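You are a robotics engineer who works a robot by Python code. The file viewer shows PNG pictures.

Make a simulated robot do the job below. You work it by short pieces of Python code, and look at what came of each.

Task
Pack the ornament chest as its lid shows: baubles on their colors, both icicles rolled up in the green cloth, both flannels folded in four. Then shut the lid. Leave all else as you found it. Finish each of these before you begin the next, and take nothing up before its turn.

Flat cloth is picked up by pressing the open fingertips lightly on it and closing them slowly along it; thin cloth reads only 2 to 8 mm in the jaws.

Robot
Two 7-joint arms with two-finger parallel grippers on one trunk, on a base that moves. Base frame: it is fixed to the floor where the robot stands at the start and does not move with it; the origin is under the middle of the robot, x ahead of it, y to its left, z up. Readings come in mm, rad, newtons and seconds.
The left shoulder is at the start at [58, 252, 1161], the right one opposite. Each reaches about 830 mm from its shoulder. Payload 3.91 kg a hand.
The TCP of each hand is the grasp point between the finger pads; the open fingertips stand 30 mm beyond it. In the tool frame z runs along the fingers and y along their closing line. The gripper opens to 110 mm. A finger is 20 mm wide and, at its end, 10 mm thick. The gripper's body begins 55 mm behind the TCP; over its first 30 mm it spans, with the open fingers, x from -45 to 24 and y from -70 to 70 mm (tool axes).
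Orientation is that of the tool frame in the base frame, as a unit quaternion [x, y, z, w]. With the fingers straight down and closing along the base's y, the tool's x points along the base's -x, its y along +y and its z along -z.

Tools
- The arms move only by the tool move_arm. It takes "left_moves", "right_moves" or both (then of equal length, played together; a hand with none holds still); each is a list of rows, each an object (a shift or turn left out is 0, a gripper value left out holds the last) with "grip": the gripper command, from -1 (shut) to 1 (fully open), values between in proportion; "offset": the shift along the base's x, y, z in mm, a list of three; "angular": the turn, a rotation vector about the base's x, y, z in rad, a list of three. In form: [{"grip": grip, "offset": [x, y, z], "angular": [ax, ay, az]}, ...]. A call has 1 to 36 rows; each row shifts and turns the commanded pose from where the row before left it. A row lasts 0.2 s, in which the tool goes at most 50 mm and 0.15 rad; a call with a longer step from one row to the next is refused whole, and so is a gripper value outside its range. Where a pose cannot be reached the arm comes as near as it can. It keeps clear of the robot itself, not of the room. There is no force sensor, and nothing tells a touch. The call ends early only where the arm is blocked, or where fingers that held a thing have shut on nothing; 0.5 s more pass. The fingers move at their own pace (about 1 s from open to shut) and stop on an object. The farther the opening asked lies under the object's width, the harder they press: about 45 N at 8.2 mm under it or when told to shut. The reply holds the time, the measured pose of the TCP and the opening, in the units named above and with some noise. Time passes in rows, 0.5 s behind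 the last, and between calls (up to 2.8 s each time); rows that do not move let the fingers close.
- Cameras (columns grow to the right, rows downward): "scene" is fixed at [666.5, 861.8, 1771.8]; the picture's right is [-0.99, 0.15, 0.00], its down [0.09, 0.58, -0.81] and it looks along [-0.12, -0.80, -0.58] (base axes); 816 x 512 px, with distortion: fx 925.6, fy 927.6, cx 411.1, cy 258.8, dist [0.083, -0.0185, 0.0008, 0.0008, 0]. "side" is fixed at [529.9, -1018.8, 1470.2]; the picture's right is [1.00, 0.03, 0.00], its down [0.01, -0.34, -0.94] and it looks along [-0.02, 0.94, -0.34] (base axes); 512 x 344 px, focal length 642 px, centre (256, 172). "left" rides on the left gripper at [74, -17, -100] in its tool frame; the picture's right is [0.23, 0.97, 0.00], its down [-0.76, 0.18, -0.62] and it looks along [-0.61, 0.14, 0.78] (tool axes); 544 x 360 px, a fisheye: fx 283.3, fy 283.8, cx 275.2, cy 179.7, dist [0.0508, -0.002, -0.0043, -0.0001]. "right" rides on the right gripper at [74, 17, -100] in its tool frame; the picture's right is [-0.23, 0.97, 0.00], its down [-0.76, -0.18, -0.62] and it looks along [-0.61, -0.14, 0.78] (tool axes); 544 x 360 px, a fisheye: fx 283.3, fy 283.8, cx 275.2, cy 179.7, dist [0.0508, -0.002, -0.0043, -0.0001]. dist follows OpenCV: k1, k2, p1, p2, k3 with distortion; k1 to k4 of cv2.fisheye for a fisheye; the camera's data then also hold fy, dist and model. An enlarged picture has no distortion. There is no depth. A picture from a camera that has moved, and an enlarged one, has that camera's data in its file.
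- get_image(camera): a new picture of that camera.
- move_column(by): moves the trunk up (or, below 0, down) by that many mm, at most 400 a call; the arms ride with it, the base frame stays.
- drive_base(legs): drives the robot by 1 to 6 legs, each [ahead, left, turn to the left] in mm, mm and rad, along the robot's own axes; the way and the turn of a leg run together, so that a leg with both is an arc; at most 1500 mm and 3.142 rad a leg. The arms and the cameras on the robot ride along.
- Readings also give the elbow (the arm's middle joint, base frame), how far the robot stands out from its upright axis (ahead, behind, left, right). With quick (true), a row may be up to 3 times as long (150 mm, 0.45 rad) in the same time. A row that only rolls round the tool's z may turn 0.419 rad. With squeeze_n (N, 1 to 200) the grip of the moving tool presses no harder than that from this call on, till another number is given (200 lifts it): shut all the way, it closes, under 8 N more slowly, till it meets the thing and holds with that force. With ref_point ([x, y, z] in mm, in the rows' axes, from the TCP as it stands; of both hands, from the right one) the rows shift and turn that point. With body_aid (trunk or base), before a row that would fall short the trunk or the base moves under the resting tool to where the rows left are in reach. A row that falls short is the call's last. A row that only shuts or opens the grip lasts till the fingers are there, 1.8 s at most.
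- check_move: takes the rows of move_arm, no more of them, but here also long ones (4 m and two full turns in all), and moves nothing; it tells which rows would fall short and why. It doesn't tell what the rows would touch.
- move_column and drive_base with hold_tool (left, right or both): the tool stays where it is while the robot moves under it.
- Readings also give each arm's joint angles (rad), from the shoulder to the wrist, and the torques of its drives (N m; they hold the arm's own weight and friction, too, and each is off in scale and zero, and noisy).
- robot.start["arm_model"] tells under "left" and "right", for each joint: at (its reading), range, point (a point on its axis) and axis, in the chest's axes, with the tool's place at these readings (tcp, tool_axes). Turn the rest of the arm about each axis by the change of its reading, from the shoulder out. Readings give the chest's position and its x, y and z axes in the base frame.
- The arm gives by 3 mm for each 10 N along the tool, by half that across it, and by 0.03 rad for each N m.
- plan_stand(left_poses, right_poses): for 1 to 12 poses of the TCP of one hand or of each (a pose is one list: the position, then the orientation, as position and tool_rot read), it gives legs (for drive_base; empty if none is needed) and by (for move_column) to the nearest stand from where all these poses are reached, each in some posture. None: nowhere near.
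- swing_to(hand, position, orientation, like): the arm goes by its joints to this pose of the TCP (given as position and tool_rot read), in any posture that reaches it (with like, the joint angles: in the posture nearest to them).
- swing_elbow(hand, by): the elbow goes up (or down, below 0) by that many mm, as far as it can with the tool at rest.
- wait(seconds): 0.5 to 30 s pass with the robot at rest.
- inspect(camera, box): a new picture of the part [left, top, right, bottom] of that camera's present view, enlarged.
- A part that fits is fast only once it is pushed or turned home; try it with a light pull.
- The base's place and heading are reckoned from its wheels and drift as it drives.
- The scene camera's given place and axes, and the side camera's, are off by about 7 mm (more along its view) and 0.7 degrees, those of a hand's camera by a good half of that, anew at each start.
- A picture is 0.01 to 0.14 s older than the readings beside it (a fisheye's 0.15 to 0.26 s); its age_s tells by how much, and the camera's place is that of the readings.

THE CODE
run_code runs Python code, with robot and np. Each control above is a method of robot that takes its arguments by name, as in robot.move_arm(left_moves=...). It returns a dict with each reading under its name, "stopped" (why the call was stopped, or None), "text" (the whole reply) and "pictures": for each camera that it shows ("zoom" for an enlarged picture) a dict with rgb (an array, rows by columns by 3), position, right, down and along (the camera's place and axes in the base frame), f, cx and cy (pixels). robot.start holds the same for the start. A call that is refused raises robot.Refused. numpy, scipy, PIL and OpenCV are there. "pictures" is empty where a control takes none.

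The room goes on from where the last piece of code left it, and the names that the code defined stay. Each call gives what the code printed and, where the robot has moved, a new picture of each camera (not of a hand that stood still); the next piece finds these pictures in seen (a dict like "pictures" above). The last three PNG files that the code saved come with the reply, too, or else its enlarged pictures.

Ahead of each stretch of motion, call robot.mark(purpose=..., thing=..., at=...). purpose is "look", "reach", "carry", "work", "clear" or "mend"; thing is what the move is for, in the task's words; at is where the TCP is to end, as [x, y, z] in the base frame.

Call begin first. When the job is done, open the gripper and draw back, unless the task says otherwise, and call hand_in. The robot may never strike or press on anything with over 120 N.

Request:
begin()

```text
The code runs in /workdir/runs/start0.
clock: 0.0
left_position: [334.6, 147.1, 1162.7]
left_tool_rot: [0.004, 1.0, -0.002, 0.002]
left_finger_gap: 110.2
left_joint angles: [2.431, 0.709, -1.381, 2.173, 2.117, -1.752, 1.538]
left_joint torques: [12.52, -0.91, 4.9, -3.05, 0.14, -0.04, 0.01]
left_elbow: [302.0, 446.0, 1281.0]
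right_position: [267.7, -133.7, 1195.5]
right_tool_rot: [-0.001, 1.0, -0.002, -0.001]
right_finger_gap: 110.2
right_joint angles: [2.585, 0.665, -1.325, 2.253, -0.817, 1.716, -1.438]
right_joint torques: [11.28, -1.93, 5.16, -4.18, 0.05, -0.01, -0.08]
right_elbow: [286.0, -434.1, 1323.1]
trunk travel left (down, up): [-423.0, 92.0]
robot x, y, heading: [0.3, -0.1, 0.002]
stands out: [390.0, 280.0, 520.0, 500.0]
chest position: [39.2, -0.2, 1169.5]
chest axes: [[0.9109, 0.0, -0.4125], [0.0, 1.0, 0.0], [0.4125, 0.0, 0.9109]]
at 0 s; pictures: scene, right, left, side
```

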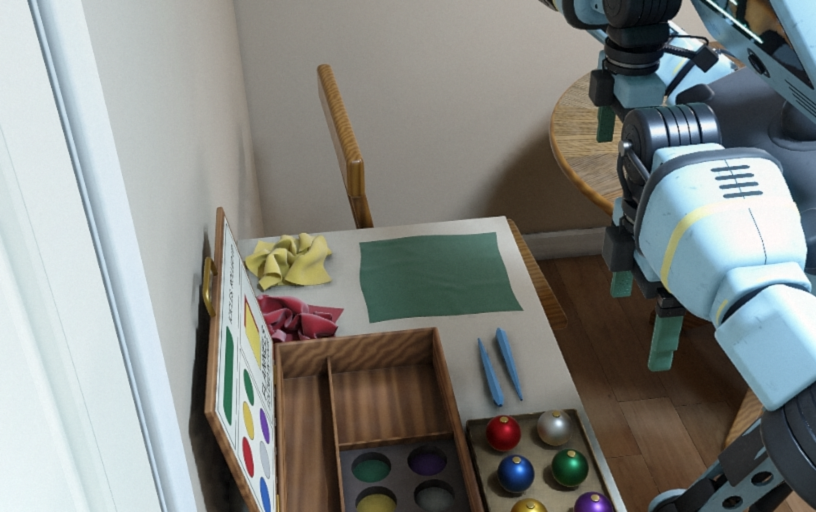

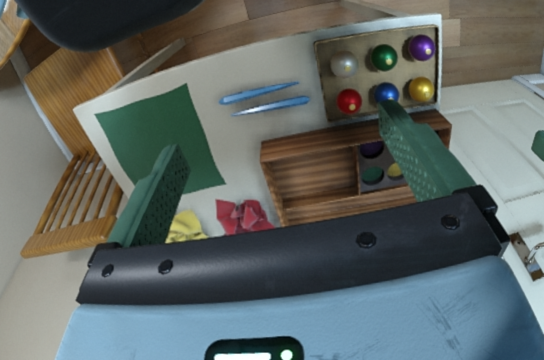

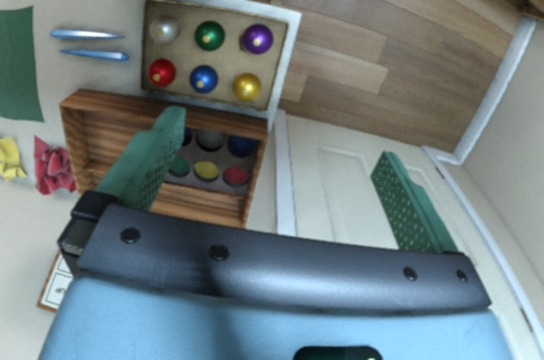

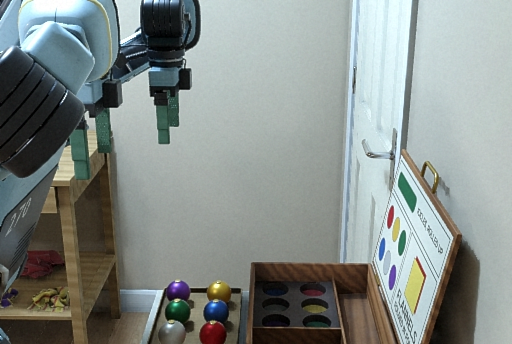

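```python
from PIL import Image
import cv2
print(robot.start.keys())
for k,v in robot.start['pictures'].items():
    print(k,{a:b for a,b in v.items() if a!='rgb'})
print(robot.start['arm_model'])
r=robot.inspect(camera='side',box=[340,140,490,344])
print(r['text'])
r=robot.inspect(camera='scene',box=[190,190,430,512])
r=robot.inspect(camera='scene',box=[400,290,650,512])
```

```text
dict_keys(['stopped', 'text', 'clock', 'left_position', 'left_tool_rot', 'left_finger_gap', 'left_joint angles', 'left_joint torques', 'left_elbow', 'right_position', 'right_tool_rot', 'right_finger_gap', 'right_joint angles', 'right_joint torques', 'right_elbow', 'trunk travel left (down, up)', 'robot x, y, heading', 'stands out', 'chest position', 'chest axes', 'pictures', 'arm_model'])
scene {'position': array([ 666.5,  861.8, 1771.8]), 'right': array([-0.9883,  0.1522,  0.    ]), 'down': array([ 0.089 ,  0.5778, -0.8113]), 'along': array([-0.1235, -0.8019, -0.5846]), 'f': 925.6, 'cx': 411.1, 'cy': 258.8, 'fy': 927.6, 'dist': array([ 0.083 , -0.0185,  0.0008,  0.0008,  0.    ]), 'model': 'radial', 'age_s': 0.117}
right {'position': array([ 193.7, -115.3, 1296.3]), 'right': array([ 0.2258,  0.9741, -0.0061]), 'down': array([ 0.7623, -0.1728,  0.6237]), 'along': array([ 0.6066, -0.1455, -0.7817]), 'f': 283.3, 'cx': 275.2, 'cy': 179.7, 'fy': 283.8, 'dist': array([ 0.0508, -0.002 , -0.0043, -0.0001]), 'model': 'fisheye', 'age_s': 0.181}
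left {'position': array([ 261.4,  131. , 1263. ]), 'right': array([-0.2187,  0.9757, -0.0042]), 'down': array([0.7608, 0.1732, 0.6254]), 'along': array([ 0.611 ,  0.1336, -0.7803]), 'f': 283.3, 'cx': 275.2, 'cy': 179.7, 'fy': 283.8, 'dist': array([ 0.0508, -0.002 , -0.0043, -0.0001]), 'model': 'fisheye', 'age_s': 0.171}
side {'position': array([  529.9, -1018.8,  1470.2]), 'right': array([0.9997, 0.0254, 0.    ]), 'down': array([ 0.0087, -0.3421, -0.9396]), 'along': array([-0.0239,  0.9393, -0.3422]), 'f': 641.9, 'cx': 256.0, 'cy': 172.0, 'age_s': 0.067}
{'left': {'at': [2.43142, 0.70895, -1.37986, 2.17224, 2.11708, -1.75196, 1.53851], 'range': [[-1.15192, 2.96706], [-0.40143, 2.56563], [-2.56563, 2.56563], [0.03491, 2.51327], [-2.86234, 2.86234], [-2.00713, 2.00713], [-3.00197, 3.00197]], 'point': [[20.0, 182.0, 0.0], [20.0, 252.0, 0.0], [69.4, 317.0, 57.5], [192.9, 446.3, 209.8], [204.4, 353.1, 251.6], [192.9, 147.8, 288.4], [215.7, 147.7, 238.4]], 'axis': [[0.0, -1.0, 0.0], [-0.7582, 0.0, 0.652], [-0.4949, -0.651, -0.5755], [0.825, -0.144, -0.5465], [0.0551, 0.9829, -0.1759], [-0.9092, -0.0234, -0.4156], [-0.4158, 0.0027, 0.9095]], 'slides': [False, False, False, False, False, False, False], 'tcp': [271.9, 147.3, 115.6], 'tool_axes': [[-0.9094, 0.0089, -0.4158], [0.0092, 1.0, 0.0013], [0.4158, -0.0027, -0.9095]]}, 'right': {'at': [2.58483, 0.66445, -1.32488, 2.25339, -0.81716, 1.71531, -1.43833], 'range': [[-1.15192, 2.96706], [-0.40143, 2.56563], [-2.56563, 2.56563], [0.03491, 2.51327], [-2.86234, 2.86234], [-2.00713, 2.00713], [-3.00197, 3.00197]], 'point': [[20.0, -182.0, 0.0], [20.0, -252.0, 0.0], [61.5, -313.6, 66.7], [161.7, -434.3, 241.5], [156.0, -337.7, 276.2], [118.9, -132.7, 291.3], [141.6, -133.0, 241.2]], 'axis': [[0.0, -1.0, 0.0], [0.849, 0.0, -0.5284],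 [0.416, -0.6166, 0.6684], [-0.9028, -0.1917, 0.3851], [-0.1776, 0.9815, 0.0722], [-0.9035, -0.1335, -0.4074], [0.4117, -0.0053, -0.9113]], 'slides': [False, False, False, False, False, False, False], 'tcp': [197.2, -133.7, 118.2], 'tool_axes': [[-0.9113, -0.0014, -0.4117], [0.0009, 1.0, -0.0054], [0.4117, -0.0053, -0.9113]]}}
1.69 times; it has an f, cx and cy of its own
at 0 s; pictures: 002_zoom.png, 003_zoom.png, 004_zoom.png
```

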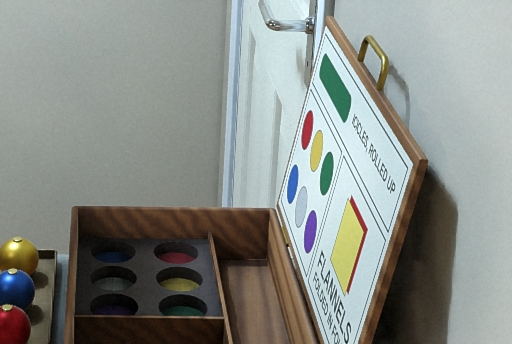

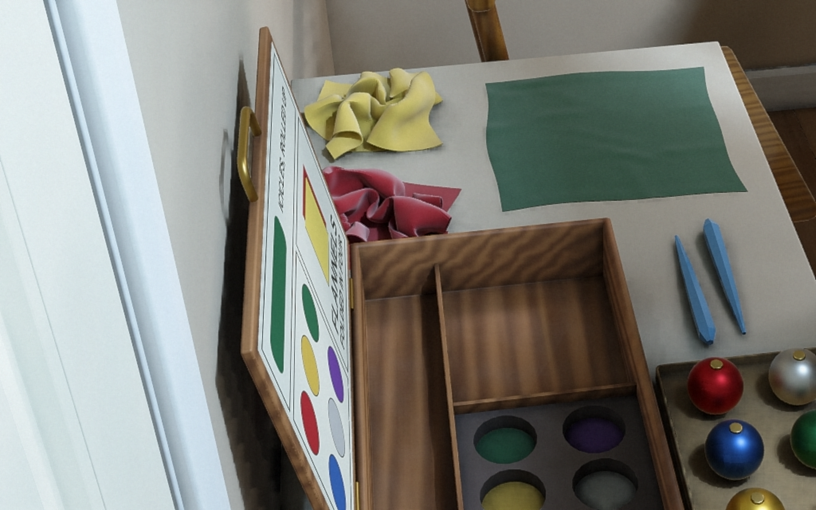

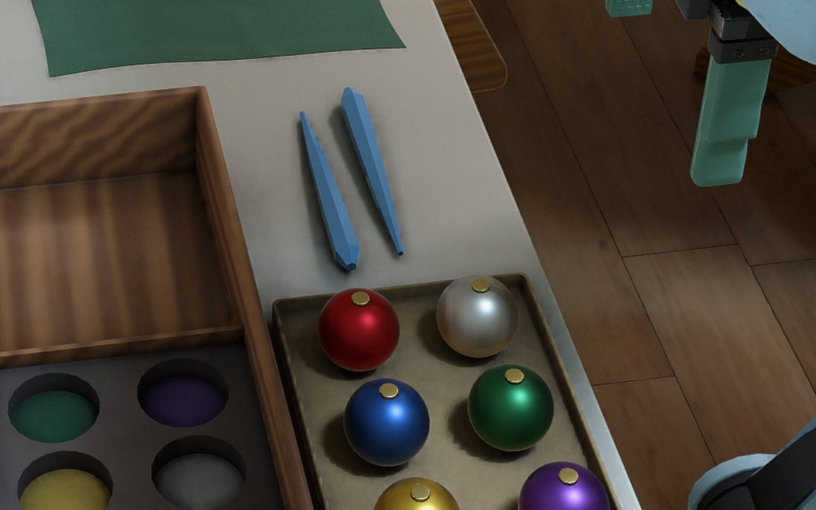

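```python
from scipy.spatial.transform import Rotation as Rot
def ray(c,u,v):
    f=c['f'];fy=c.get('fy',f)
    K=np.array([[f,0,c['cx']],[0,fy,c['cy']],[0,0,1.]])
    p=np.array([[[u,v]]],float)
    m=c.get('model')
    if m=='fisheye':
        x,y=cv2.fisheye.undistortPoints(p,K,np.array(c['dist'],float))[0,0]
    elif m=='radial':
        x,y=cv2.undistortPoints(p,K,np.array(c['dist'],float))[0,0]
    else:
        x,y=(u-c['cx'])/f,(v-c['cy'])/fy
    d=x*np.array(c['right'])+y*np.array(c['down'])+np.array(c['along'])
    return np.array(c['position'],float),d/np.linalg.norm(d)
def onz(c,u,v,z):
    o,d=ray(c,u,v);return o+d*(z-o[2])/d[2]
def proj(c,P):
    P=np.atleast_2d(np.array(P,float))-np.array(c['position'])
    Q=np.stack([P@np.array(c['right']),P@np.array(c['down']),P@np.array(c['along'])],1)
    f=c['f'];fy=c.get('fy',f)
    K=np.array([[f,0,c['cx']],[0,fy,c['cy']],[0,0,1.]])
    m=c.get('model')
    if m=='fisheye':
        r=np.hypot(Q[:,0],Q[:,1]);th=np.arctan2(r,Q[:,2]);k=c['dist']
        td=th*(1+k[0]*th**2+k[1]*th**4+k[2]*th**6+k[3]*th**8)
        s=td/np.maximum(r,1e-9)
        return np.stack([f*Q[:,0]*s+c['cx'],fy*Q[:,1]*s+c['cy']],1)
    if m=='radial':
        return cv2.projectPoints(Q.reshape(-1,1,3),np.zeros(3),np.zeros(3),K,np.array(c['dist'],float))[0].reshape(-1,2)
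    return np.stack([f*Q[:,0]/Q[:,2]+c['cx'],fy*Q[:,1]/Q[:,2]+c['cy']],1)
def tri(*obs):
    A=np.zeros((3,3));b=np.zeros(3);R=[]
    for c,u,v in obs:
        o,d=ray(c,u,v);M=np.eye(3)-np.outer(d,d);A+=M;b+=M@o;R.append((o,M))
    p=np.linalg.solve(A,b)
    return p.round(1),[round(float(np.linalg.norm(M@(p-o))),1) for o,M in R]
def save(img,name,s=1):
    im=Image.fromarray(np.asarray(img).astype(np.uint8))
    if s!=1: im=im.resize((int(im.width*s),int(im.height*s)),Image.BICUBIC)
    im.save(name)
S0=robot.start['pictures']
Z={}
Z['lid']=robot.inspect(camera='side',box=[360,190,470,344])['pictures']['zoom']
Z['sb']=robot.inspect(camera='side',box=[130,240,400,344])['pictures']['zoom']
Z['rb']=robot.inspect(camera='right',box=[200,0,470,230])['pictures']['zoom']
for k in Z: print(k,{a:b for a,b in Z[k].items() if a!='rgb'},Z[k]['rgb'].shape)
```

```text
lid {'position': array([  529.9, -1018.8,  1470.2]), 'right': array([0.9997, 0.0254, 0.    ]), 'down': array([ 0.0087, -0.3421, -0.9396]), 'along': array([-0.0239,  0.9393, -0.3422]), 'f': 1433.9, 'cx': -59.8, 'cy': -40.2, 'age_s': 0.067} (344, 512, 3)
sb {'position': array([  529.9, -1018.8,  1470.2]), 'right': array([0.9997, 0.0254, 0.    ]), 'down': array([ 0.0087, -0.3421, -0.9396]), 'along': array([-0.0239,  0.9393, -0.3422]), 'f': 1217.3, 'cx': 238.9, 'cy': 17.8, 'age_s': 0.067} (344, 512, 3)
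rb {'position': array([ 193.7, -115.3, 1296.3]), 'right': array([ 0.2258,  0.9741, -0.0061]), 'down': array([ 0.7623, -0.1728,  0.6237]), 'along': array([ 0.6066, -0.1455, -0.7817]), 'f': 440.2, 'cx': 135.1, 'cy': 414.3, 'age_s': 0.181} (544, 544, 3)
at 0 s; pictures: 005_zoom.png, 006_zoom.png, 007_zoom.png
```

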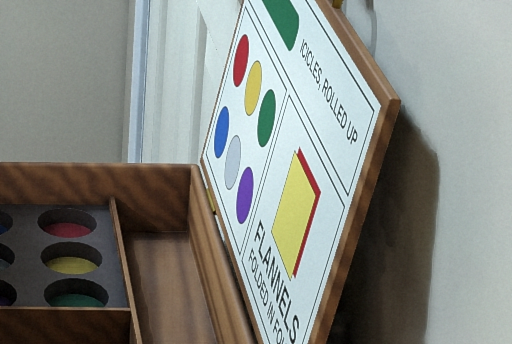

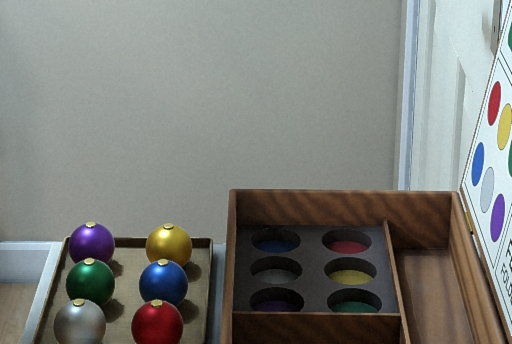

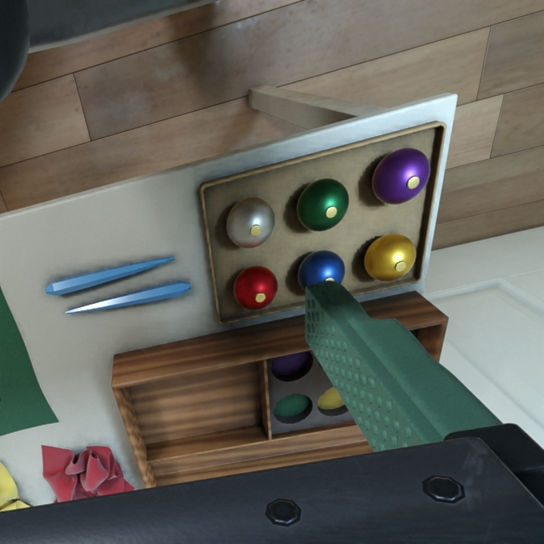

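```python
def zoom(cam,box,key=None):
    z=robot.inspect(camera=cam,box=box)['pictures']['zoom']
    if key: Z[key]=z
    print(key,z['rgb'].shape,z['f'],z['cx'],z['cy'])
    return z
zoom('scene',[450,385,650,512],'sc_tray')
zoom('side',[135,265,255,344],'sd_tray')
zoom('left',[130,0,310,130],'l_tray')
```

```text
sc_tray (510, 816, 3) 3746.9 -150.1 -505.9
sd_tray (344, 512, 3) 2738.8 516.3 -389.9
l_tray (544, 544, 3) 701.4 446.0 609.6
at 0 s; pictures: 008_zoom.png, 009_zoom.png, 010_zoom.png
```

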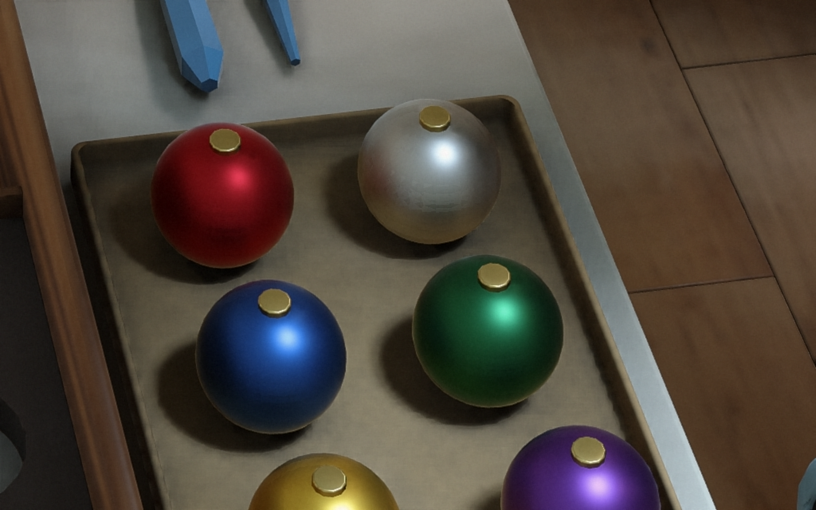

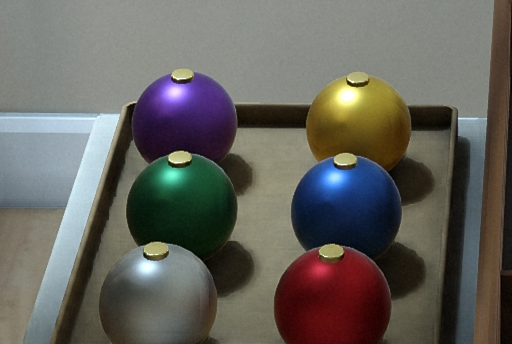

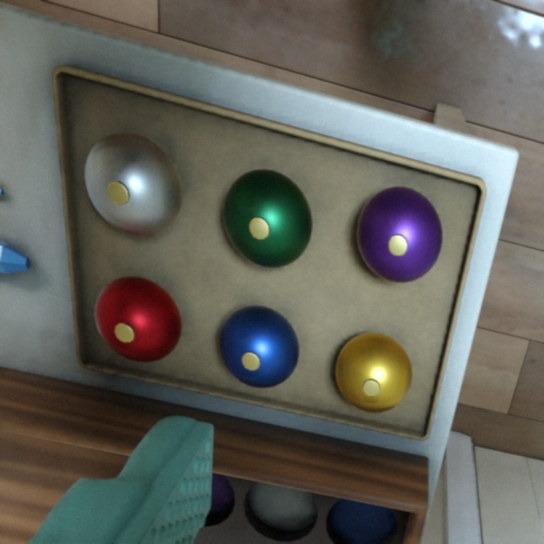

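```python
zoom('scene',[260,310,500,512],'sc_ch')
zoom('side',[240,250,390,344],'sd_ch')
zoom('left',[50,70,290,230],'l_ch')
```

```text
sc_ch (510, 816, 3) 2359.5 487.0 -130.0
sd_ch (344, 512, 3) 2191.1 54.6 -243.1
l_ch (544, 544, 3) 500.3 516.5 342.4
at 0 s; pictures: 011_zoom.png, 012_zoom.png, 013_zoom.png
```

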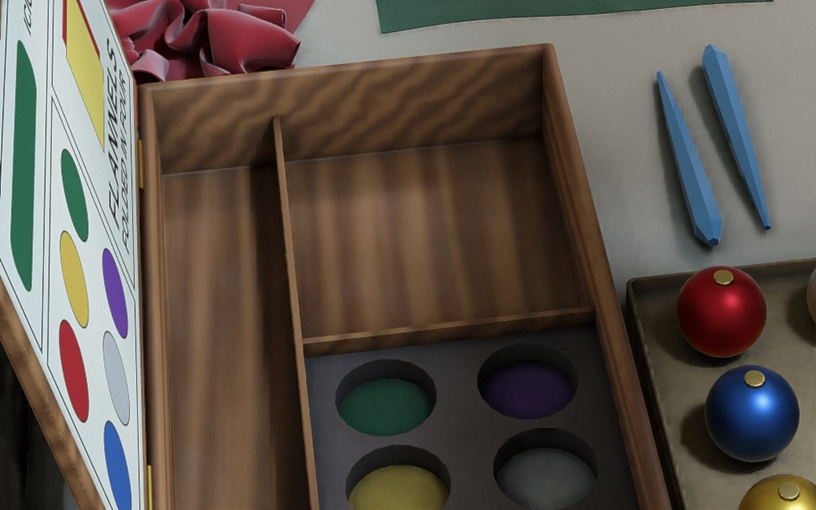

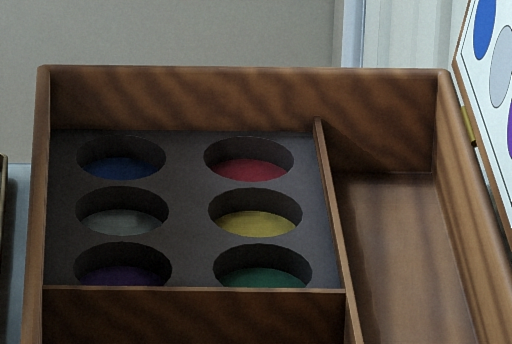

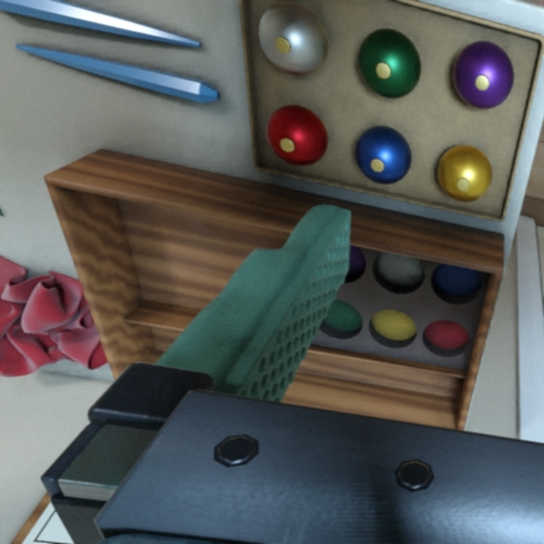

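```python
caps={
'red':dict(sc_tray=(225,140),sd_tray=(331,251),l_tray=(124,332),rb=(260,297.5)),
'silver':dict(sc_tray=(434,116.5),sd_tray=(155.5,249),l_tray=(117.5,192.5),rb=(255.5,230)),
'blue':dict(sc_tray=(274,300.5),sd_tray=(345,158.5),l_tray=(250.5,361)),
'green':dict(sc_tray=(493.5,275),sd_tray=(179.5,156.5),l_tray=(259,228.5),rb=(331,212)),
'gold':dict(sc_tray=(329,479),sd_tray=(357.5,77),l_tray=(371,387),rb=(400,266)),
'purple':dict(sc_tray=(588,450),sd_tray=(182,74),l_tray=(397.5,244.5),rb=(412.5,182.5)),
}
for k,o in caps.items():
    print(k,'all',tri(*[(Z[c],*p) for c,p in o.items()]),'fixed',tri(*[(Z[c],*p) for c,p in o.items() if c[0]=='s'])[0], 'hands',tri(*[(Z[c],*p) for c,p in o.items() if c[0]!='s'])[0] if len(o)==4 else None)
zoom('right',[255,100,470,230],'r_ch')
zoom('right',[70,70,330,250],'r_cl')
zoom('scene',[230,200,540,360],'sc_cl')
```

```text
red all (array([419.9, -29.2, 832.8]), [21.5, 11.8, 12.6, 2.3]) fixed [412.2 -31.6 827.1] hands [429.1 -28.9 830.5]
silver all (array([346.3, -29. , 831.5]), [22.4, 11.0, 12.7, 2.6]) fixed [337.9 -30.  827.1] hands [355.5 -29.1 827.3]
blue all (array([419.7,  44.5, 832.1]), [20.4, 11.5, 13.9]) fixed [412.5  42.1 826.7] hands None
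green all (array([346.5,  45. , 831.3]), [21.9, 10.7, 13.3, 2.2]) fixed [338.1  43.8 826.8] hands [356.2  45.9 825. ]
gold all (array([420. , 118.2, 831.4]), [20.0, 11.2, 13.8, 0.7]) fixed [412.6 116.1 825.7] hands [430.1 120.5 826.2]
purple all (array([337.6, 120. , 830.1]), [21.5, 10.4, 13.8, 2.0]) fixed [329.  118.8 825.9] hands [347.6 122.5 821.7]
r_ch (544, 544, 3) 610.0 44.2 310.5
r_cl (544, 544, 3) 491.6 443.4 316.7
sc_cl (510, 816, 3) 2442.1 476.5 199.3
at 0 s; pictures: 014_zoom.png, 015_zoom.png, 016_zoom.png
```

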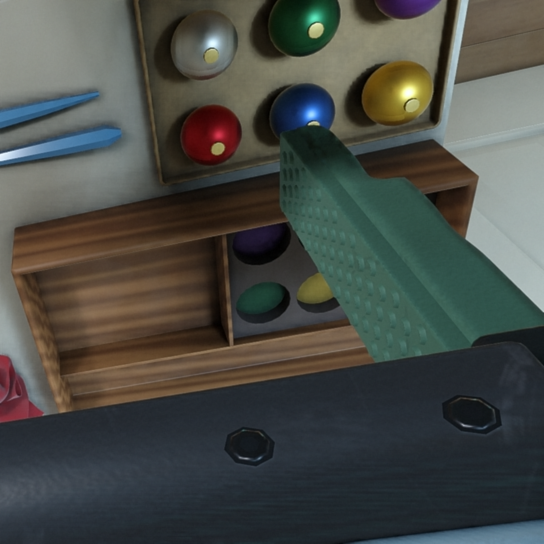

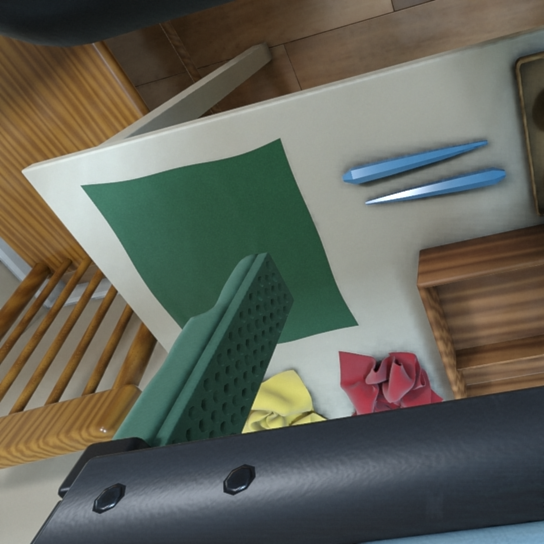

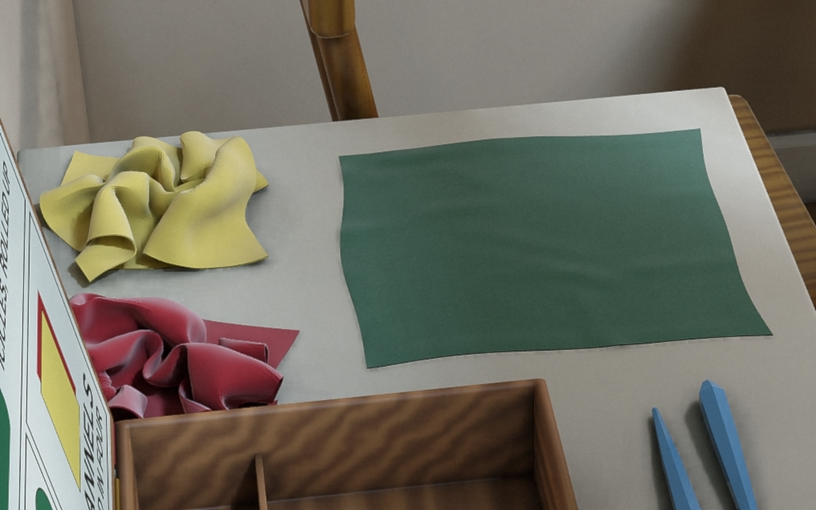

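```python
zoom('scene',[570,250,720,380],'sc_lf')
zoom('scene',[560,70,690,160],'sc_rf')
zoom('side',[55,90,195,190],'sd_f')
def pose(r,h): return np.array(r[h+'_position'],float),Rot.from_quat(r[h+'_tool_rot'])
for h in ['left','right']:
    p,R=pose(robot.start,h)
    pts=[p+R.apply([0,s*60,30]) for s in (-1,1)]
    for k in ['sc_lf','sc_rf','sd_f']:
        print(h,k,proj(Z[k],pts).round(1).tolist())
```

```text
sc_lf (510, 816, 3) 3653.4 -508.2 34.6
sc_rf (510, 816, 3) 5271.3 -801.0 1067.2
sd_f (344, 512, 3) 2208.2 706.6 282.1
left sc_lf [[234.0, 179.4], [377.2, 465.5]]
left sc_rf [[269.9, 1276.1], [476.5, 1689.0]]
left sd_f [[387.4, 161.9], [422.7, 102.0]]
right sc_lf [[174.0, -414.7], [289.2, -231.4]]
right sc_rf [[183.3, 418.9], [349.6, 683.4]]
right sd_f [[105.2, 286.0], [179.5, 195.7]]
at 0 s; pictures: 017_zoom.png, 018_zoom.png, 019_zoom.png
```

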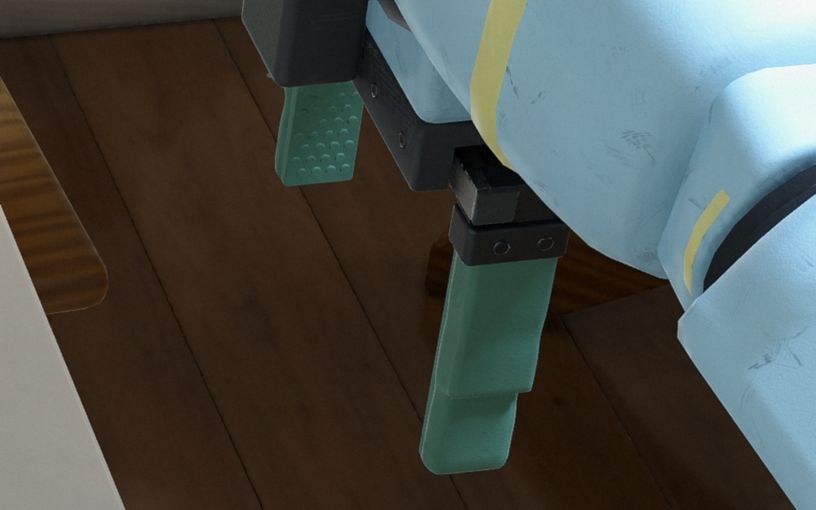

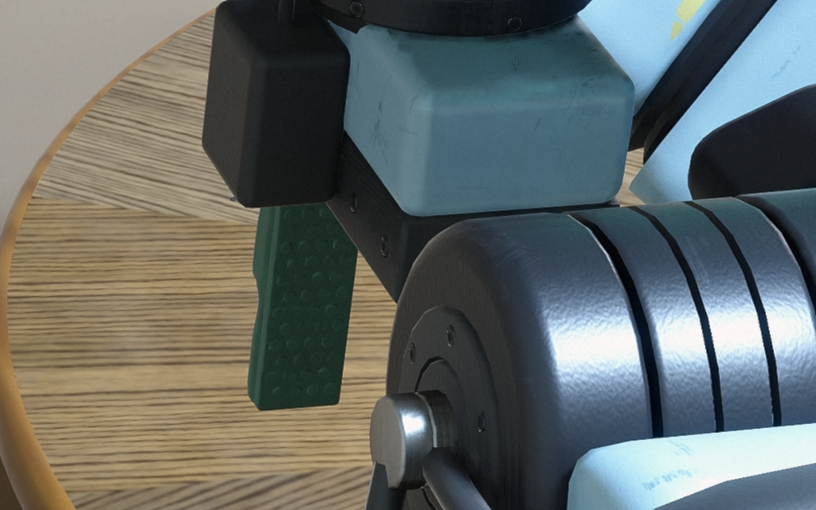

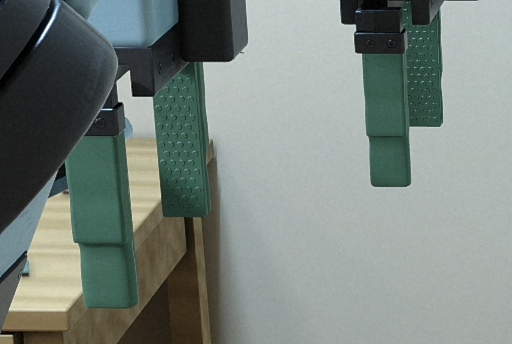

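```python
from scipy.optimize import least_squares
CID={}  # picture key -> camera id
def cid(k):
    return CID.get(k) or {'sc':'scene','sd':'side','l':'left','r':'right','rb':'right','sb':'side','lid':'side'}[k.split('_')[0]]
COR={c:np.zeros(6) for c in ['scene','side','left','right']}
def cor(c,name,x=None):
    x=COR[name] if x is None else x
    M=np.stack([c['right'],c['down'],c['along']],1).astype(float)
    U,_,Vt=np.linalg.svd(M);M=U@Vt
    M2=M@Rot.from_rotvec(x[3:]).as_matrix()
    d=dict(c);d['position']=np.array(c['position'])+M@x[:3]
    d['right'],d['down'],d['along']=M2[:,0],M2[:,1],M2[:,2]
    return d
def C(k): return cor(Z[k],cid(k))
OBS=[] # (pic key, point name, u, v)
KNOWN={}
for k,o in caps.items():
    for c,p in o.items(): OBS.append((c,'cap_'+k,*p))
pl,Rl=pose(robot.start,'left');pr,Rr=pose(robot.start,'right')
def fk(name,p,R,t,key,uv,grp):
    KNOWN[name]=(p+R.apply(t),grp);OBS.append((key,name,*uv))
fk('f1',pl,Rl,[0,-55,30],'sc_lf',(319,182),'L0');fk('f2',pl,Rl,[0,63,30],'sc_lf',(467,472),'L0')
fk('f3',pr,Rr,[0,-55,30],'sc_rf',(299,407),'R0')
fk('f4',pr,Rr,[0,-63,30],'sd_f',(110,307),'R0');fk('f5',pr,Rr,[0,55,30],'sd_f',(184,216),'R0')
fk('f6',pl,Rl,[0,-63,30],'sd_f',(391,186),'L0');fk('f7',pl,Rl,[0,55,30],'sd_f',(425,126),'L0')
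OBS+= [('sc_cl','g_nr',700,129),('r_cl','g_nr',81,186),('sc_cl','g_nl',773,335),('r_cl','g_nl',281,139),
('sc_cl','g_fl',367,368),('r_cl','g_fl',358,325),('sc_cl','t_nr',724,88),('r_cl','t_nr',22,172),
('sc_cl','red_c',300,330.5),('r_cl','red_c',339,351),
('sc_ch','i1tip',659,72),('r_cl','i1tip',365,203),('l_ch','i1tip',17,47),
('sc_ch','i2tip',768,228),('r_cl','i2tip',487,143),('l_ch','i2tip',200,44),
('sc_ch','i1head',714,243),('r_cl','i1head',507,174),('l_ch','i1head',219,96),
('sc_ch','c_nr',552,44),('r_cl','c_nr',417,286),('l_ch','c_nr',45,177),('r_ch','c_nr',12,273),
('sd_ch','c_nl',38,66),('l_ch','c_nl',503,272),('r_ch','c_nl',478,177),
('sd_tray','t_nl',100,114),('l_tray','t_nl',519,151),('rb','t_nl',457,94),
]
GRP={'l_tray':'L0','l_ch':'L0','rb':'R0','r_ch':'R0','r_cl':'R0'}
def BA(verbose=True):
    names=sorted({o[1] for o in OBS if o[1] not in KNOWN})
    names=[n for n in names if len([o for o in OBS if o[1]==n])>1]
    grps=sorted(set(GRP.values())|{g for _,g in KNOWN.values()})
    cams=['scene','side','left','right']
    x0=np.concatenate([np.concatenate([COR[c] for c in cams]),np.zeros(6*len(grps))]+[tri(*[(C(o[0]),o[2],o[3]) for o in OBS if o[1]==n])[0] for n in names])
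    def unpack(x):
        cc={c:x[6*i:6*i+6] for i,c in enumerate(cams)}
        gg={g:x[24+6*i:30+6*i] for i,g in enumerate(grps)}
        b=24+6*len(grps)
        return cc,gg,{n:x[b+3*i:b+3*i+3] for i,n in enumerate(names)}
    def res(x,show=False):
        cc,gg,P=unpack(x);r=[]
        for c in cams:
            s=(5,5,8,.008,.008,.008) if c in('scene','side') else (2.5,2.5,3,.0045,.0045,.0045)
            r+=list(cc[c]/np.array(s))
        for g in grps: r+=list(gg[g]/np.array([2,2,2,.003,.003,.003]))
        cache={}
        for k,n,u,v in OBS:
            if n not in P and n not in KNOWN: continue
            if k not in cache:
                c=cor(Z[k],cid(k),cc[cid(k)])
                if k in GRP:
                    g=gg[GRP[k]];Rg=Rot.from_rotvec(g[3:]);c['position']=c['position']+g[:3]
                    for a in('right','down','along'):c[a]=Rg.apply(c[a])
                cache[k]=c
            c=cache[k]
            p=P[n] if n in P else KNOWN[n][0]+gg[KNOWN[n][1]][:3]
            o,d=ray(c,u,v);w=p-o;e=w-d*(w@d)
            sig=0.8 if n.startswith('cap') else 1.5
            r+=list(e/sig)
            if show and np.linalg.norm(e)>2: print('  res',k,n,e.round(1))
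        return np.array(r)
    s=least_squares(res,x0,loss='soft_l1',x_scale='jac',max_nfev=30)
    cc,gg,P=unpack(s.x);res(s.x,True)
    for c in cams: COR[c]=cc[c].copy()
    if verbose:
        for c in cams: print(c,cc[c][:3].round(1),np.degrees(cc[c][3:]).round(2))
        for g in grps: print(g,gg[g][:3].round(1),np.degrees(gg[g][3:]).round(2))
        for n in names: print(n,P[n].round(1))
    return P
PTS=BA()
```

```text
res l_ch c_nl [-1.7 -0.4 -1. ]
scene [-1.3  2.1  2.7] [-0.03 -1.09  0.03]
side [-3.1 -1.3  0.1] [ 0.49  0.05 -0.13]
left [-1.2 -5.6 -0.1] [ 0.26  0.18 -0.17]
right [-0.1 -0.1 -0.4] [-0.02 -0.05  0.6 ]
L0 [-0.4 -0.  -1. ] [-0.01  0.09  0.11]
R0 [ 0.6 -0.1  1.2] [ 0.05 -0.02 -0.11]
c_nl [489.4 168.3 852.7]
c_nr [ 490.1 -216.8  852.7]
cap_blue [425.2  45.2 834.6]
cap_gold [424.7 118.7 834.1]
cap_green [351.5  45.4 834.5]
cap_purple [342.3 119.8 834.3]
cap_red [425.2 -28.4 834.2]
cap_silver [351.5 -28.2 834. ]
g_fl [ 584.1 -330.5  778.1]
g_nl [ 324.1 -320.8  781.3]
g_nr [ 320.  -560.4  779.5]
i1head [413.3 -98.5 790.3]
i1tip [ 413.2 -259.8  783.3]
i2tip [ 377.8 -112.8  783. ]
red_c [ 623.  -373.3  778.9]
t_nl [290.2 178.3 778.1]
t_nr [ 290.9 -612.6  778.3]
at 0 s; pictures: none, as the robot has not moved
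```

```python
def T(*o): return tri(*[(C(k),u,v) for k,u,v in o])
print('yellow',T(('sc_ch',398.5,485),('sd_ch',255,212)))
print('silver',T(('sc_ch',546,468),('sd_ch',122,211)))
print('green',T(('sc_ch',386,397.5),('sd_ch',263,271),('r_ch',263,302)))
print('purple',T(('sc_ch',527.5,381.5),('sd_ch',123.5,269)))
print('red',T(('l_ch',447,338),('sd_ch',249,160)))
print('blue',T(('l_ch',459,284),('sd_ch',121,158)))
print('ball red',T(('sc_tray',222.5,195.5),('l_tray',138.5,319),('rb',255.5,288)))
print('ball green',T(('sc_tray',487.5,331),('l_tray',268,218),('sd_tray',182,207)))
print('ball blue',T(('sc_tray',271,356.5),('l_tray',259.5,346.5),('sd_tray',346,208)))
print('div junction',T(('sc_ch',301,342),('sd_ch',348,291)))
for k,r_,n in [('sc_tray',71.5,'cap_red'),('sc_tray',75.5,'cap_green'),('sd_tray',55.5,'cap_green')]:
    c=C(k);print('r',r_*((PTS[n]-[0,0,28]-c['position'])@c['along'])/c['f'])
zoom('scene',[190,195,300,430],'sc_lid')
zoom('side',[380,140,480,250],'sd_lid')
zoom('scene',[320,425,480,512],'sc_w')
```

```text
yellow (array([614.6,  69.7, 812.8]), [0.1, 0.1])
silver (array([538.9,  69.4, 812.2]), [0.2, 0.2])
green (array([614.3,  10.6, 810.9]), [1.2, 1.4, 2.3])
purple (array([539.5,  10.3, 812.1]), [0.2, 0.2])
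red (array([614.8, 128.2, 812.8]), [0.4, 0.4])
blue (array([539.9, 130.2, 812.5]), [1.5, 1.5])
ball red (array([425. , -28.4, 807.8]), [0.5, 1.6, 1.3])
ball green (array([351.6,  45.4, 808.4]), [0.6, 0.7, 0.2])
ball blue (array([425.4,  45.5, 809. ]), [0.8, 0.9, 0.3])
div junction (array([656.9, -25. , 823.5]), [0.1, 0.1])
r 24.871298678018906
r 25.219126554587522
r 24.895934451898018
sc_lid (510, 816, 3) 2020.2 768.9 138.7
sd_lid (344, 512, 3) 2007.4 -288.1 100.1
sc_w (510, 816, 3) 4737.3 464.8 -810.2
at 0 s; pictures: 020_zoom.png, 021_zoom.png, 022_zoom.png
```

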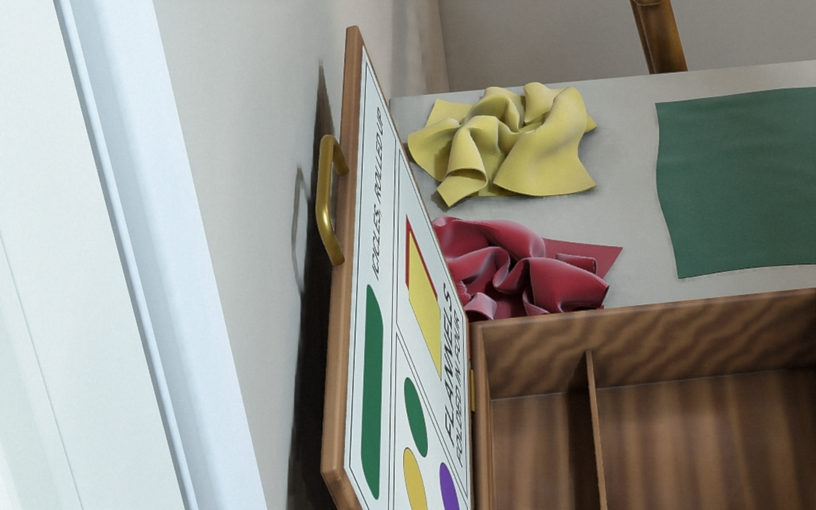

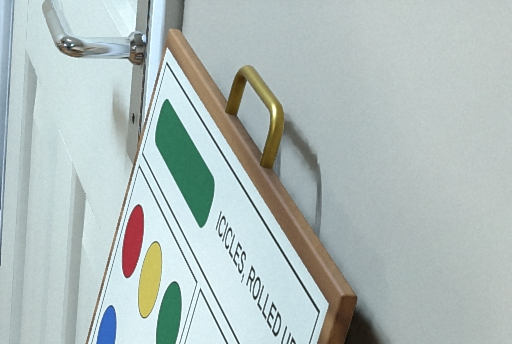

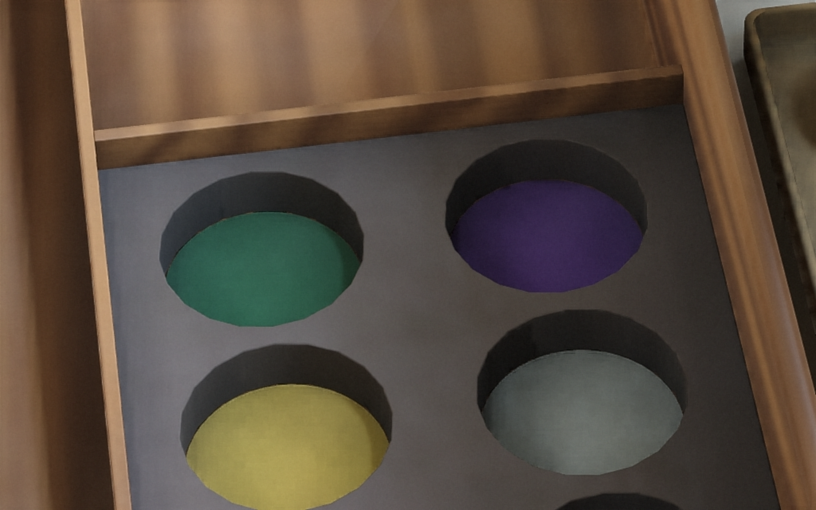

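```python
def Oz(k,u,v,z): return onz(C(k),u,v,z).round(1)
print('well L/R',Oz('sc_w',160,258,812.4),Oz('sc_w',364,242,812.4),'far/near',Oz('sc_w',258,171,812.4),Oz('sc_w',262,326,812.4))
o,d=ray(C('sc_w'),261,211);y=Oz('sc_w',258,171,812.4)[1];print('floor',o+d*(y-o[1])/d[1])
print('lid corner right',T(('sc_lid',347,27),('sd_lid',342,296)),T(('sc_lid',358,25),('sd_lid',356,296)))
print('lid corner left',T(('sc_lid',320,468),('sd_lid',168,29)))
print('handle foot R',T(('sc_lid',344,171),('sd_lid',267,165)),'L',T(('sc_lid',338,260),('sd_lid',231,113)))
print('handle top R',T(('sc_lid',328,139),('sd_lid',279,108)),'L',T(('sc_lid',322,222),('sd_lid',246,70)))
for n,uv in dict(far_r_out=(141,85),near_r_out=(552,44),near_r_in=(542,53),far_r_in=(155,93)).items(): print(n,Oz('sc_ch',*uv,853))
print('far_l',Oz('sd_ch',450,70,853),Oz('sd_ch',438,73,853),Oz('sd_ch',51,70,853))
print('floor corner', Oz('sc_ch',542,138,786),Oz('sc_ch',163,175,786),Oz('sc_ch',287,162,786))
print('div top',Oz('sc_ch',277,118,823.5),Oz('sc_ch',594,309,823.5),Oz('sd_ch',317,120,823.5))
for n,uv in dict(g_fr=(339,156),g_fl=(367,368),g_nl=(773,335),g_nr=(700,129),t_fr=(19,150)).items(): print(n,Oz('sc_cl',*uv,779))
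```

```text
well L/R [641.9   9.7 812.4] [588.2  12.1 812.4] far/near [613.3 -16.8 812.4] [617.7  36.5 812.4]
floor [613.07686815 -16.8        796.68152524]
lid corner right (array([ 785.7, -213.6, 1099.3]), [3.2, 3.2]) (array([ 784.6, -218.3, 1099.7]), [2.6, 2.6])
lid corner left (array([ 784.1,  170.7, 1100.7]), [5.2, 5.2])
handle foot R (array([ 785.3,  -63. , 1100.9]), [0.3, 0.3]) L (array([ 785.1,   15.9, 1100.6]), [1.1, 1.1])
handle top R (array([ 790.2,  -55.3, 1128.8]), [0.0, 0.0]) L (array([ 790.3,   14.7, 1125.7]), [0.7, 0.7])
far_r_out [ 735.7 -214.5  853. ]
near_r_out [ 489.9 -214.9  853. ]
near_r_in [ 497.1 -207.6  853. ]
far_r_in [ 727.7 -206.   853. ]
far_l [736.4 168.4 853. ] [728.7 164.3 853. ] [496.2 161.2 853. ]
floor corner [ 497.2 -206.1  786. ] [ 729.1 -207.8  786. ] [ 654. -208.  786.]
div top [ 657.8 -206.6  823.5] [497.2 -25.5 823.5] [656.8 158.  823.5]
g_fr [ 580.1 -567.   779. ]
g_fl [ 584.3 -329.8  779. ]
g_nl [ 323.1 -323.3  779. ]
g_nr [ 319.8 -560.9  779. ]
t_fr [ 806.  -609.7  779. ]
at 0 s; pictures: none, as the robot has not moved
```

```python
def ontool(k,u,v,p,R,axis,val):
    o,d=ray(C(k),u,v);o=R.inv().apply(o-p);d=R.inv().apply(d)
    return (o+d*(val-o[axis])/d[axis]).round(1)
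for uv in [(280,135),(305,128),(325,127),(345,145),(370,178),(407,179),(470,248),(545,325),(455,350)]:
    print(uv,ontool('r_ch',*uv,pr,Rr,0,10))
for uv in [(350,210),(318,207),(283,249),(255,252),(157,362),(215,385)]:
    print(uv,ontool('l_ch',*uv,pl,Rl,0,10))
zoom('right',[360,85,500,225],'r_fin')
zoom('left',[70,90,210,230],'l_fin')
```

```text
(280, 135) [10.  56.3 27.6]
(305, 128) [10.  61.8 28.3]
(325, 127) [10.  65.5 26.7]
(345, 145) [10. 66. 17.]
(370, 178) [10.  65.1  2.6]
(407, 179) [10.  70.3 -0.3]
(470, 248) [ 10.   69.4 -22.8]
(545, 325) [ 10.   69.1 -41. ]
(455, 350) [ 10.   57.4 -42.7]
(350, 210) [ 10.  -51.   35.5]
(318, 207) [ 10.  -59.   33.3]
(283, 249) [ 10.  -59.6   8.7]
(255, 252) [ 10.  -64.5   5.1]
(157, 362) [ 10.  -65.  -33.5]
(215, 385) [ 10.  -54.5 -36.5]
r_fin (544, 544, 3) 769.6 -237.1 360.0
l_fin (544, 544, 3) 834.6 739.2 344.9
at 0 s; pictures: 023_zoom.png, 024_zoom.png
```

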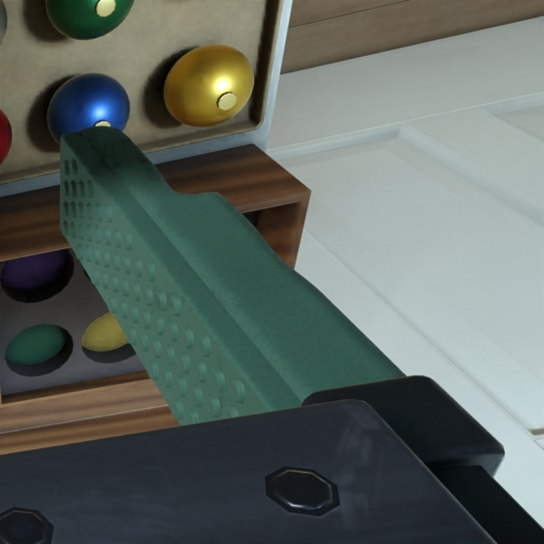

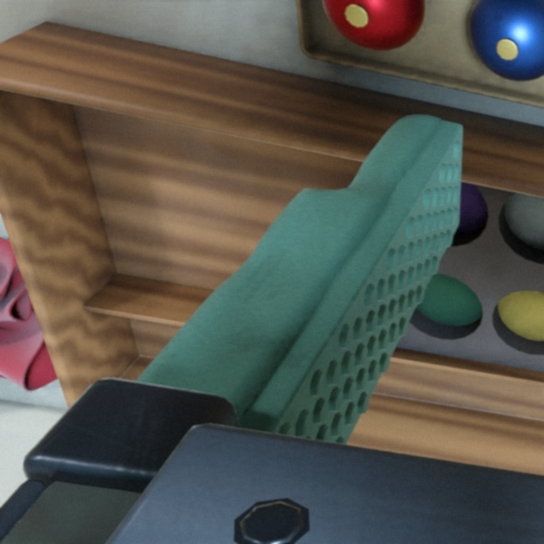

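```python
zoom('right',[100,130,220,250],'r_fin2')
zoom('left',[350,140,470,260],'l_fin2')
for k,p,R,s in [('r_fin',pr,Rr,1),('r_fin2',pr,Rr,-1),('l_fin',pl,Rl,-1),('l_fin2',pl,Rl,1)]:
    pts=[p+R.apply([x,55*s,30]) for x in (10,-10)]
    print(k,proj(Z[k],pts).round(1).tolist(),proj(C(k),pts).round(1).tolist())
```

```text
r_fin2 (544, 544, 3) 1061.6 752.9 226.5
l_fin2 (544, 544, 3) 989.9 -267.3 185.5
r_fin [[50.3, 137.0], [50.4, 234.5]] [[48.7, 134.9], [49.8, 232.0]]
r_fin2 [[358.2, 87.2], [417.0, 196.1]] [[359.5, 92.1], [419.2, 200.1]]
l_fin [[422.1, 95.4], [422.6, 202.6]] [[427.4, 132.7], [426.7, 236.9]]
l_fin2 [[101.0, 48.3], [45.9, 151.4]] [[105.1, 90.6], [49.5, 190.6]]
at 0 s; pictures: 025_zoom.png, 026_zoom.png
```

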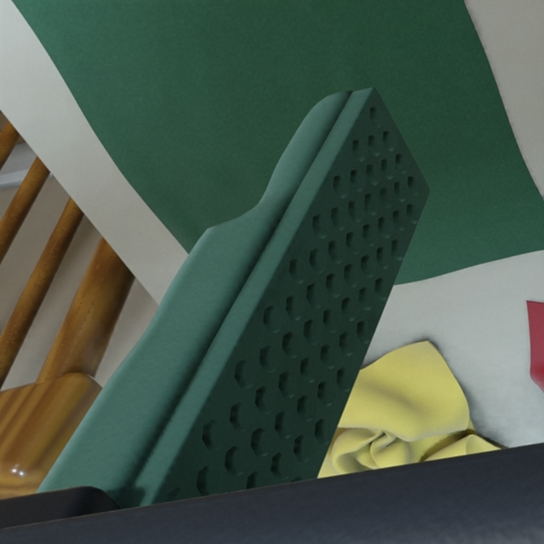

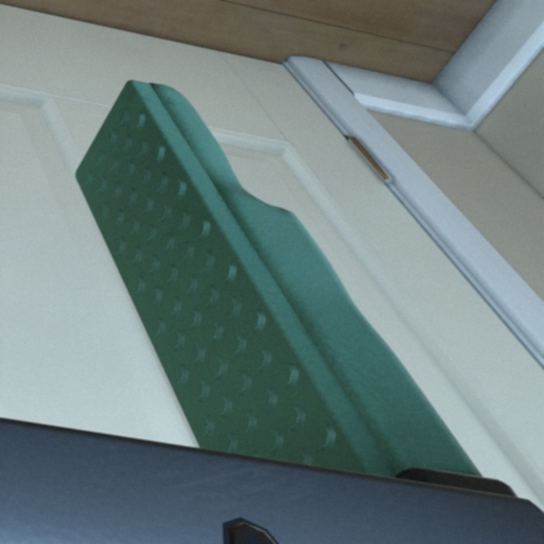

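```python
def BA(verbose=True):
    names=sorted({o[1] for o in OBS if o[1] not in KNOWN})
    names=[n for n in names if len([o for o in OBS if o[1]==n])>1]
    grps=sorted((set(GRP.values())|{g for _,g in KNOWN.values()})-{None})
    cams=['scene','side','left','right']
    x0=np.concatenate([np.concatenate([COR[c] for c in cams]),np.zeros(6*len(grps))]+[tri(*[(C(o[0]),o[2],o[3]) for o in OBS if o[1]==n])[0] for n in names])
    def unpack(x):
        cc={c:x[6*i:6*i+6] for i,c in enumerate(cams)}
        gg={g:x[24+6*i:30+6*i] for i,g in enumerate(grps)}
        b=24+6*len(grps)
        return cc,gg,{n:x[b+3*i:b+3*i+3] for i,n in enumerate(names)}
    def res(x,show=False):
        cc,gg,P=unpack(x);r=[]
        for c in cams:
            s=(5,5,8,.01,.01,.01) if c in('scene','side') else (3,3,4,.005,.005,.005)
            r+=list(cc[c]/np.array(s))
        for g in grps: r+=list(gg[g]/np.array([2,2,2,.003,.003,.003]))
        cache={}
        for k,n,u,v in OBS:
            if n not in P and n not in KNOWN: continue
            if k not in cache:
                c=cor(Z[k],cid(k),cc[cid(k)])
                if k in GRP:
                    g=gg[GRP[k]];Rg=Rot.from_rotvec(g[3:]);c['position']=c['position']+g[:3]
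                    for a in('right','down','along'):c[a]=Rg.apply(c[a])
                cache[k]=c
            c=cache[k]
            sig=0.8 if n.startswith('cap') else 1.5
            if n in P: p=P[n]
            elif KNOWN[n][1] is None: p=KNOWN[n][0];sig=.6
            else: p=KNOWN[n][0]+gg[KNOWN[n][1]][:3]
            o,d=ray(c,u,v);w=p-o;e=w-d*(w@d)
            r+=list(e/sig)
            if show and np.linalg.norm(e)>2*sig: print('  res',k,n,e.round(1))
        return np.array(r)
    s=least_squares(res,x0,x_scale='jac',max_nfev=20)
    cc,gg,P=unpack(s.x);res(s.x,True)
    for c in cams: COR[c]=cc[c].copy()
    if verbose:
        for c in cams: print(c,cc[c][:3].round(1),np.degrees(cc[c][3:]).round(2))
        for g in grps: print(g,gg[g][:3].round(1),np.degrees(gg[g][3:]).round(2))
        for n in names: print(n,P[n].round(1))
    return P
for k,p,R,s,a,b in [('r_fin',pr,Rr,1,(60,136),(61,234)),('r_fin2',pr,Rr,-1,(373,86),(430,191)),('l_fin',pl,Rl,-1,(463,123),(460,228)),('l_fin2',pl,Rl,1,(130,79),(76,176))]:
    fk(k+'a',p,R,[10,55*s,30],k,a,None);fk(k+'b',p,R,[-10,55*s,30],k,b,None)
OBS+=[('sc_ch','w_y',398.5,485),('sd_ch','w_y',255,212),('sc_ch','w_s',546,468),('sd_ch','w_s',122,211),('sc_ch','w_p',527.5,381.5),('sd_ch','w_p',123.5,269),
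('l_ch','w_r',447,338),('sd_ch','w_r',249,160),('sc_ch','w_g',386,397.5),('sd_ch','w_g',263,271),('r_ch','w_g',263,302),('l_ch','w_y',393.5,329),('l_ch','w_s',398,273),
('sc_lid','h_r',328,139),('sd_lid','h_r',279,108),('sc_lid','hf_r',344,171),('sd_lid','hf_r',267,165),('sc_ch','dj',301,342),('sd_ch','dj',348,291),('r_ch','dj',231,345)]
PTS=BA()
```

```text
scene [0.6 5.6 5. ] [ 0.22 -1.19  0.14]
side [-3.1 -2.  -1.3] [ 0.43  0.07 -0.08]
left [-6.4 -3.2 -2.2] [ 0.37  0.32 -0.11]
right [-2.  -0.  -0.6] [-0.16 -0.04  0.33]
L0 [-0.2  0.3 -1.1] [0.11 0.19 0.18]
R0 [ 0.8 -0.6  1.6] [ 0.14 -0.07 -0.21]
c_nl [490.1 165.8 853.5]
c_nr [ 490.7 -219.   854.5]
cap_blue [425.7  42.5 835.4]
cap_gold [425.3 116.1 834.8]
cap_green [352.   42.5 835.3]
cap_purple [342.8 117.1 834.8]
cap_red [425.7 -31.1 835.2]
cap_silver [352.1 -31.1 835.1]
dj [656.7 -28.1 823.8]
g_fl [ 584.6 -332.4  781.4]
g_nl [ 325.1 -323.2  783.7]
g_nr [ 321.3 -561.1  783.9]
h_r [ 790.1  -58.  1129.2]
hf_r [ 785.2  -65.7 1101.3]
i1head [ 414.  -101.2  791.6]
i1tip [ 413.9 -262.2  785.2]
i2tip [ 378.5 -115.5  784.4]
red_c [ 623.4 -375.   782.5]
t_nl [290.4 175.7 778.4]
t_nr [ 292.3 -612.7  783.2]
w_g [615.    7.7 812.7]
w_p [539.8   7.3 812.9]
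w_r [614.8 126.8 812.1]
w_s [539.7  66.1 813.6]
w_y [614.7  66.7 813.4]
at 0 s; pictures: none, as the robot has not moved
```

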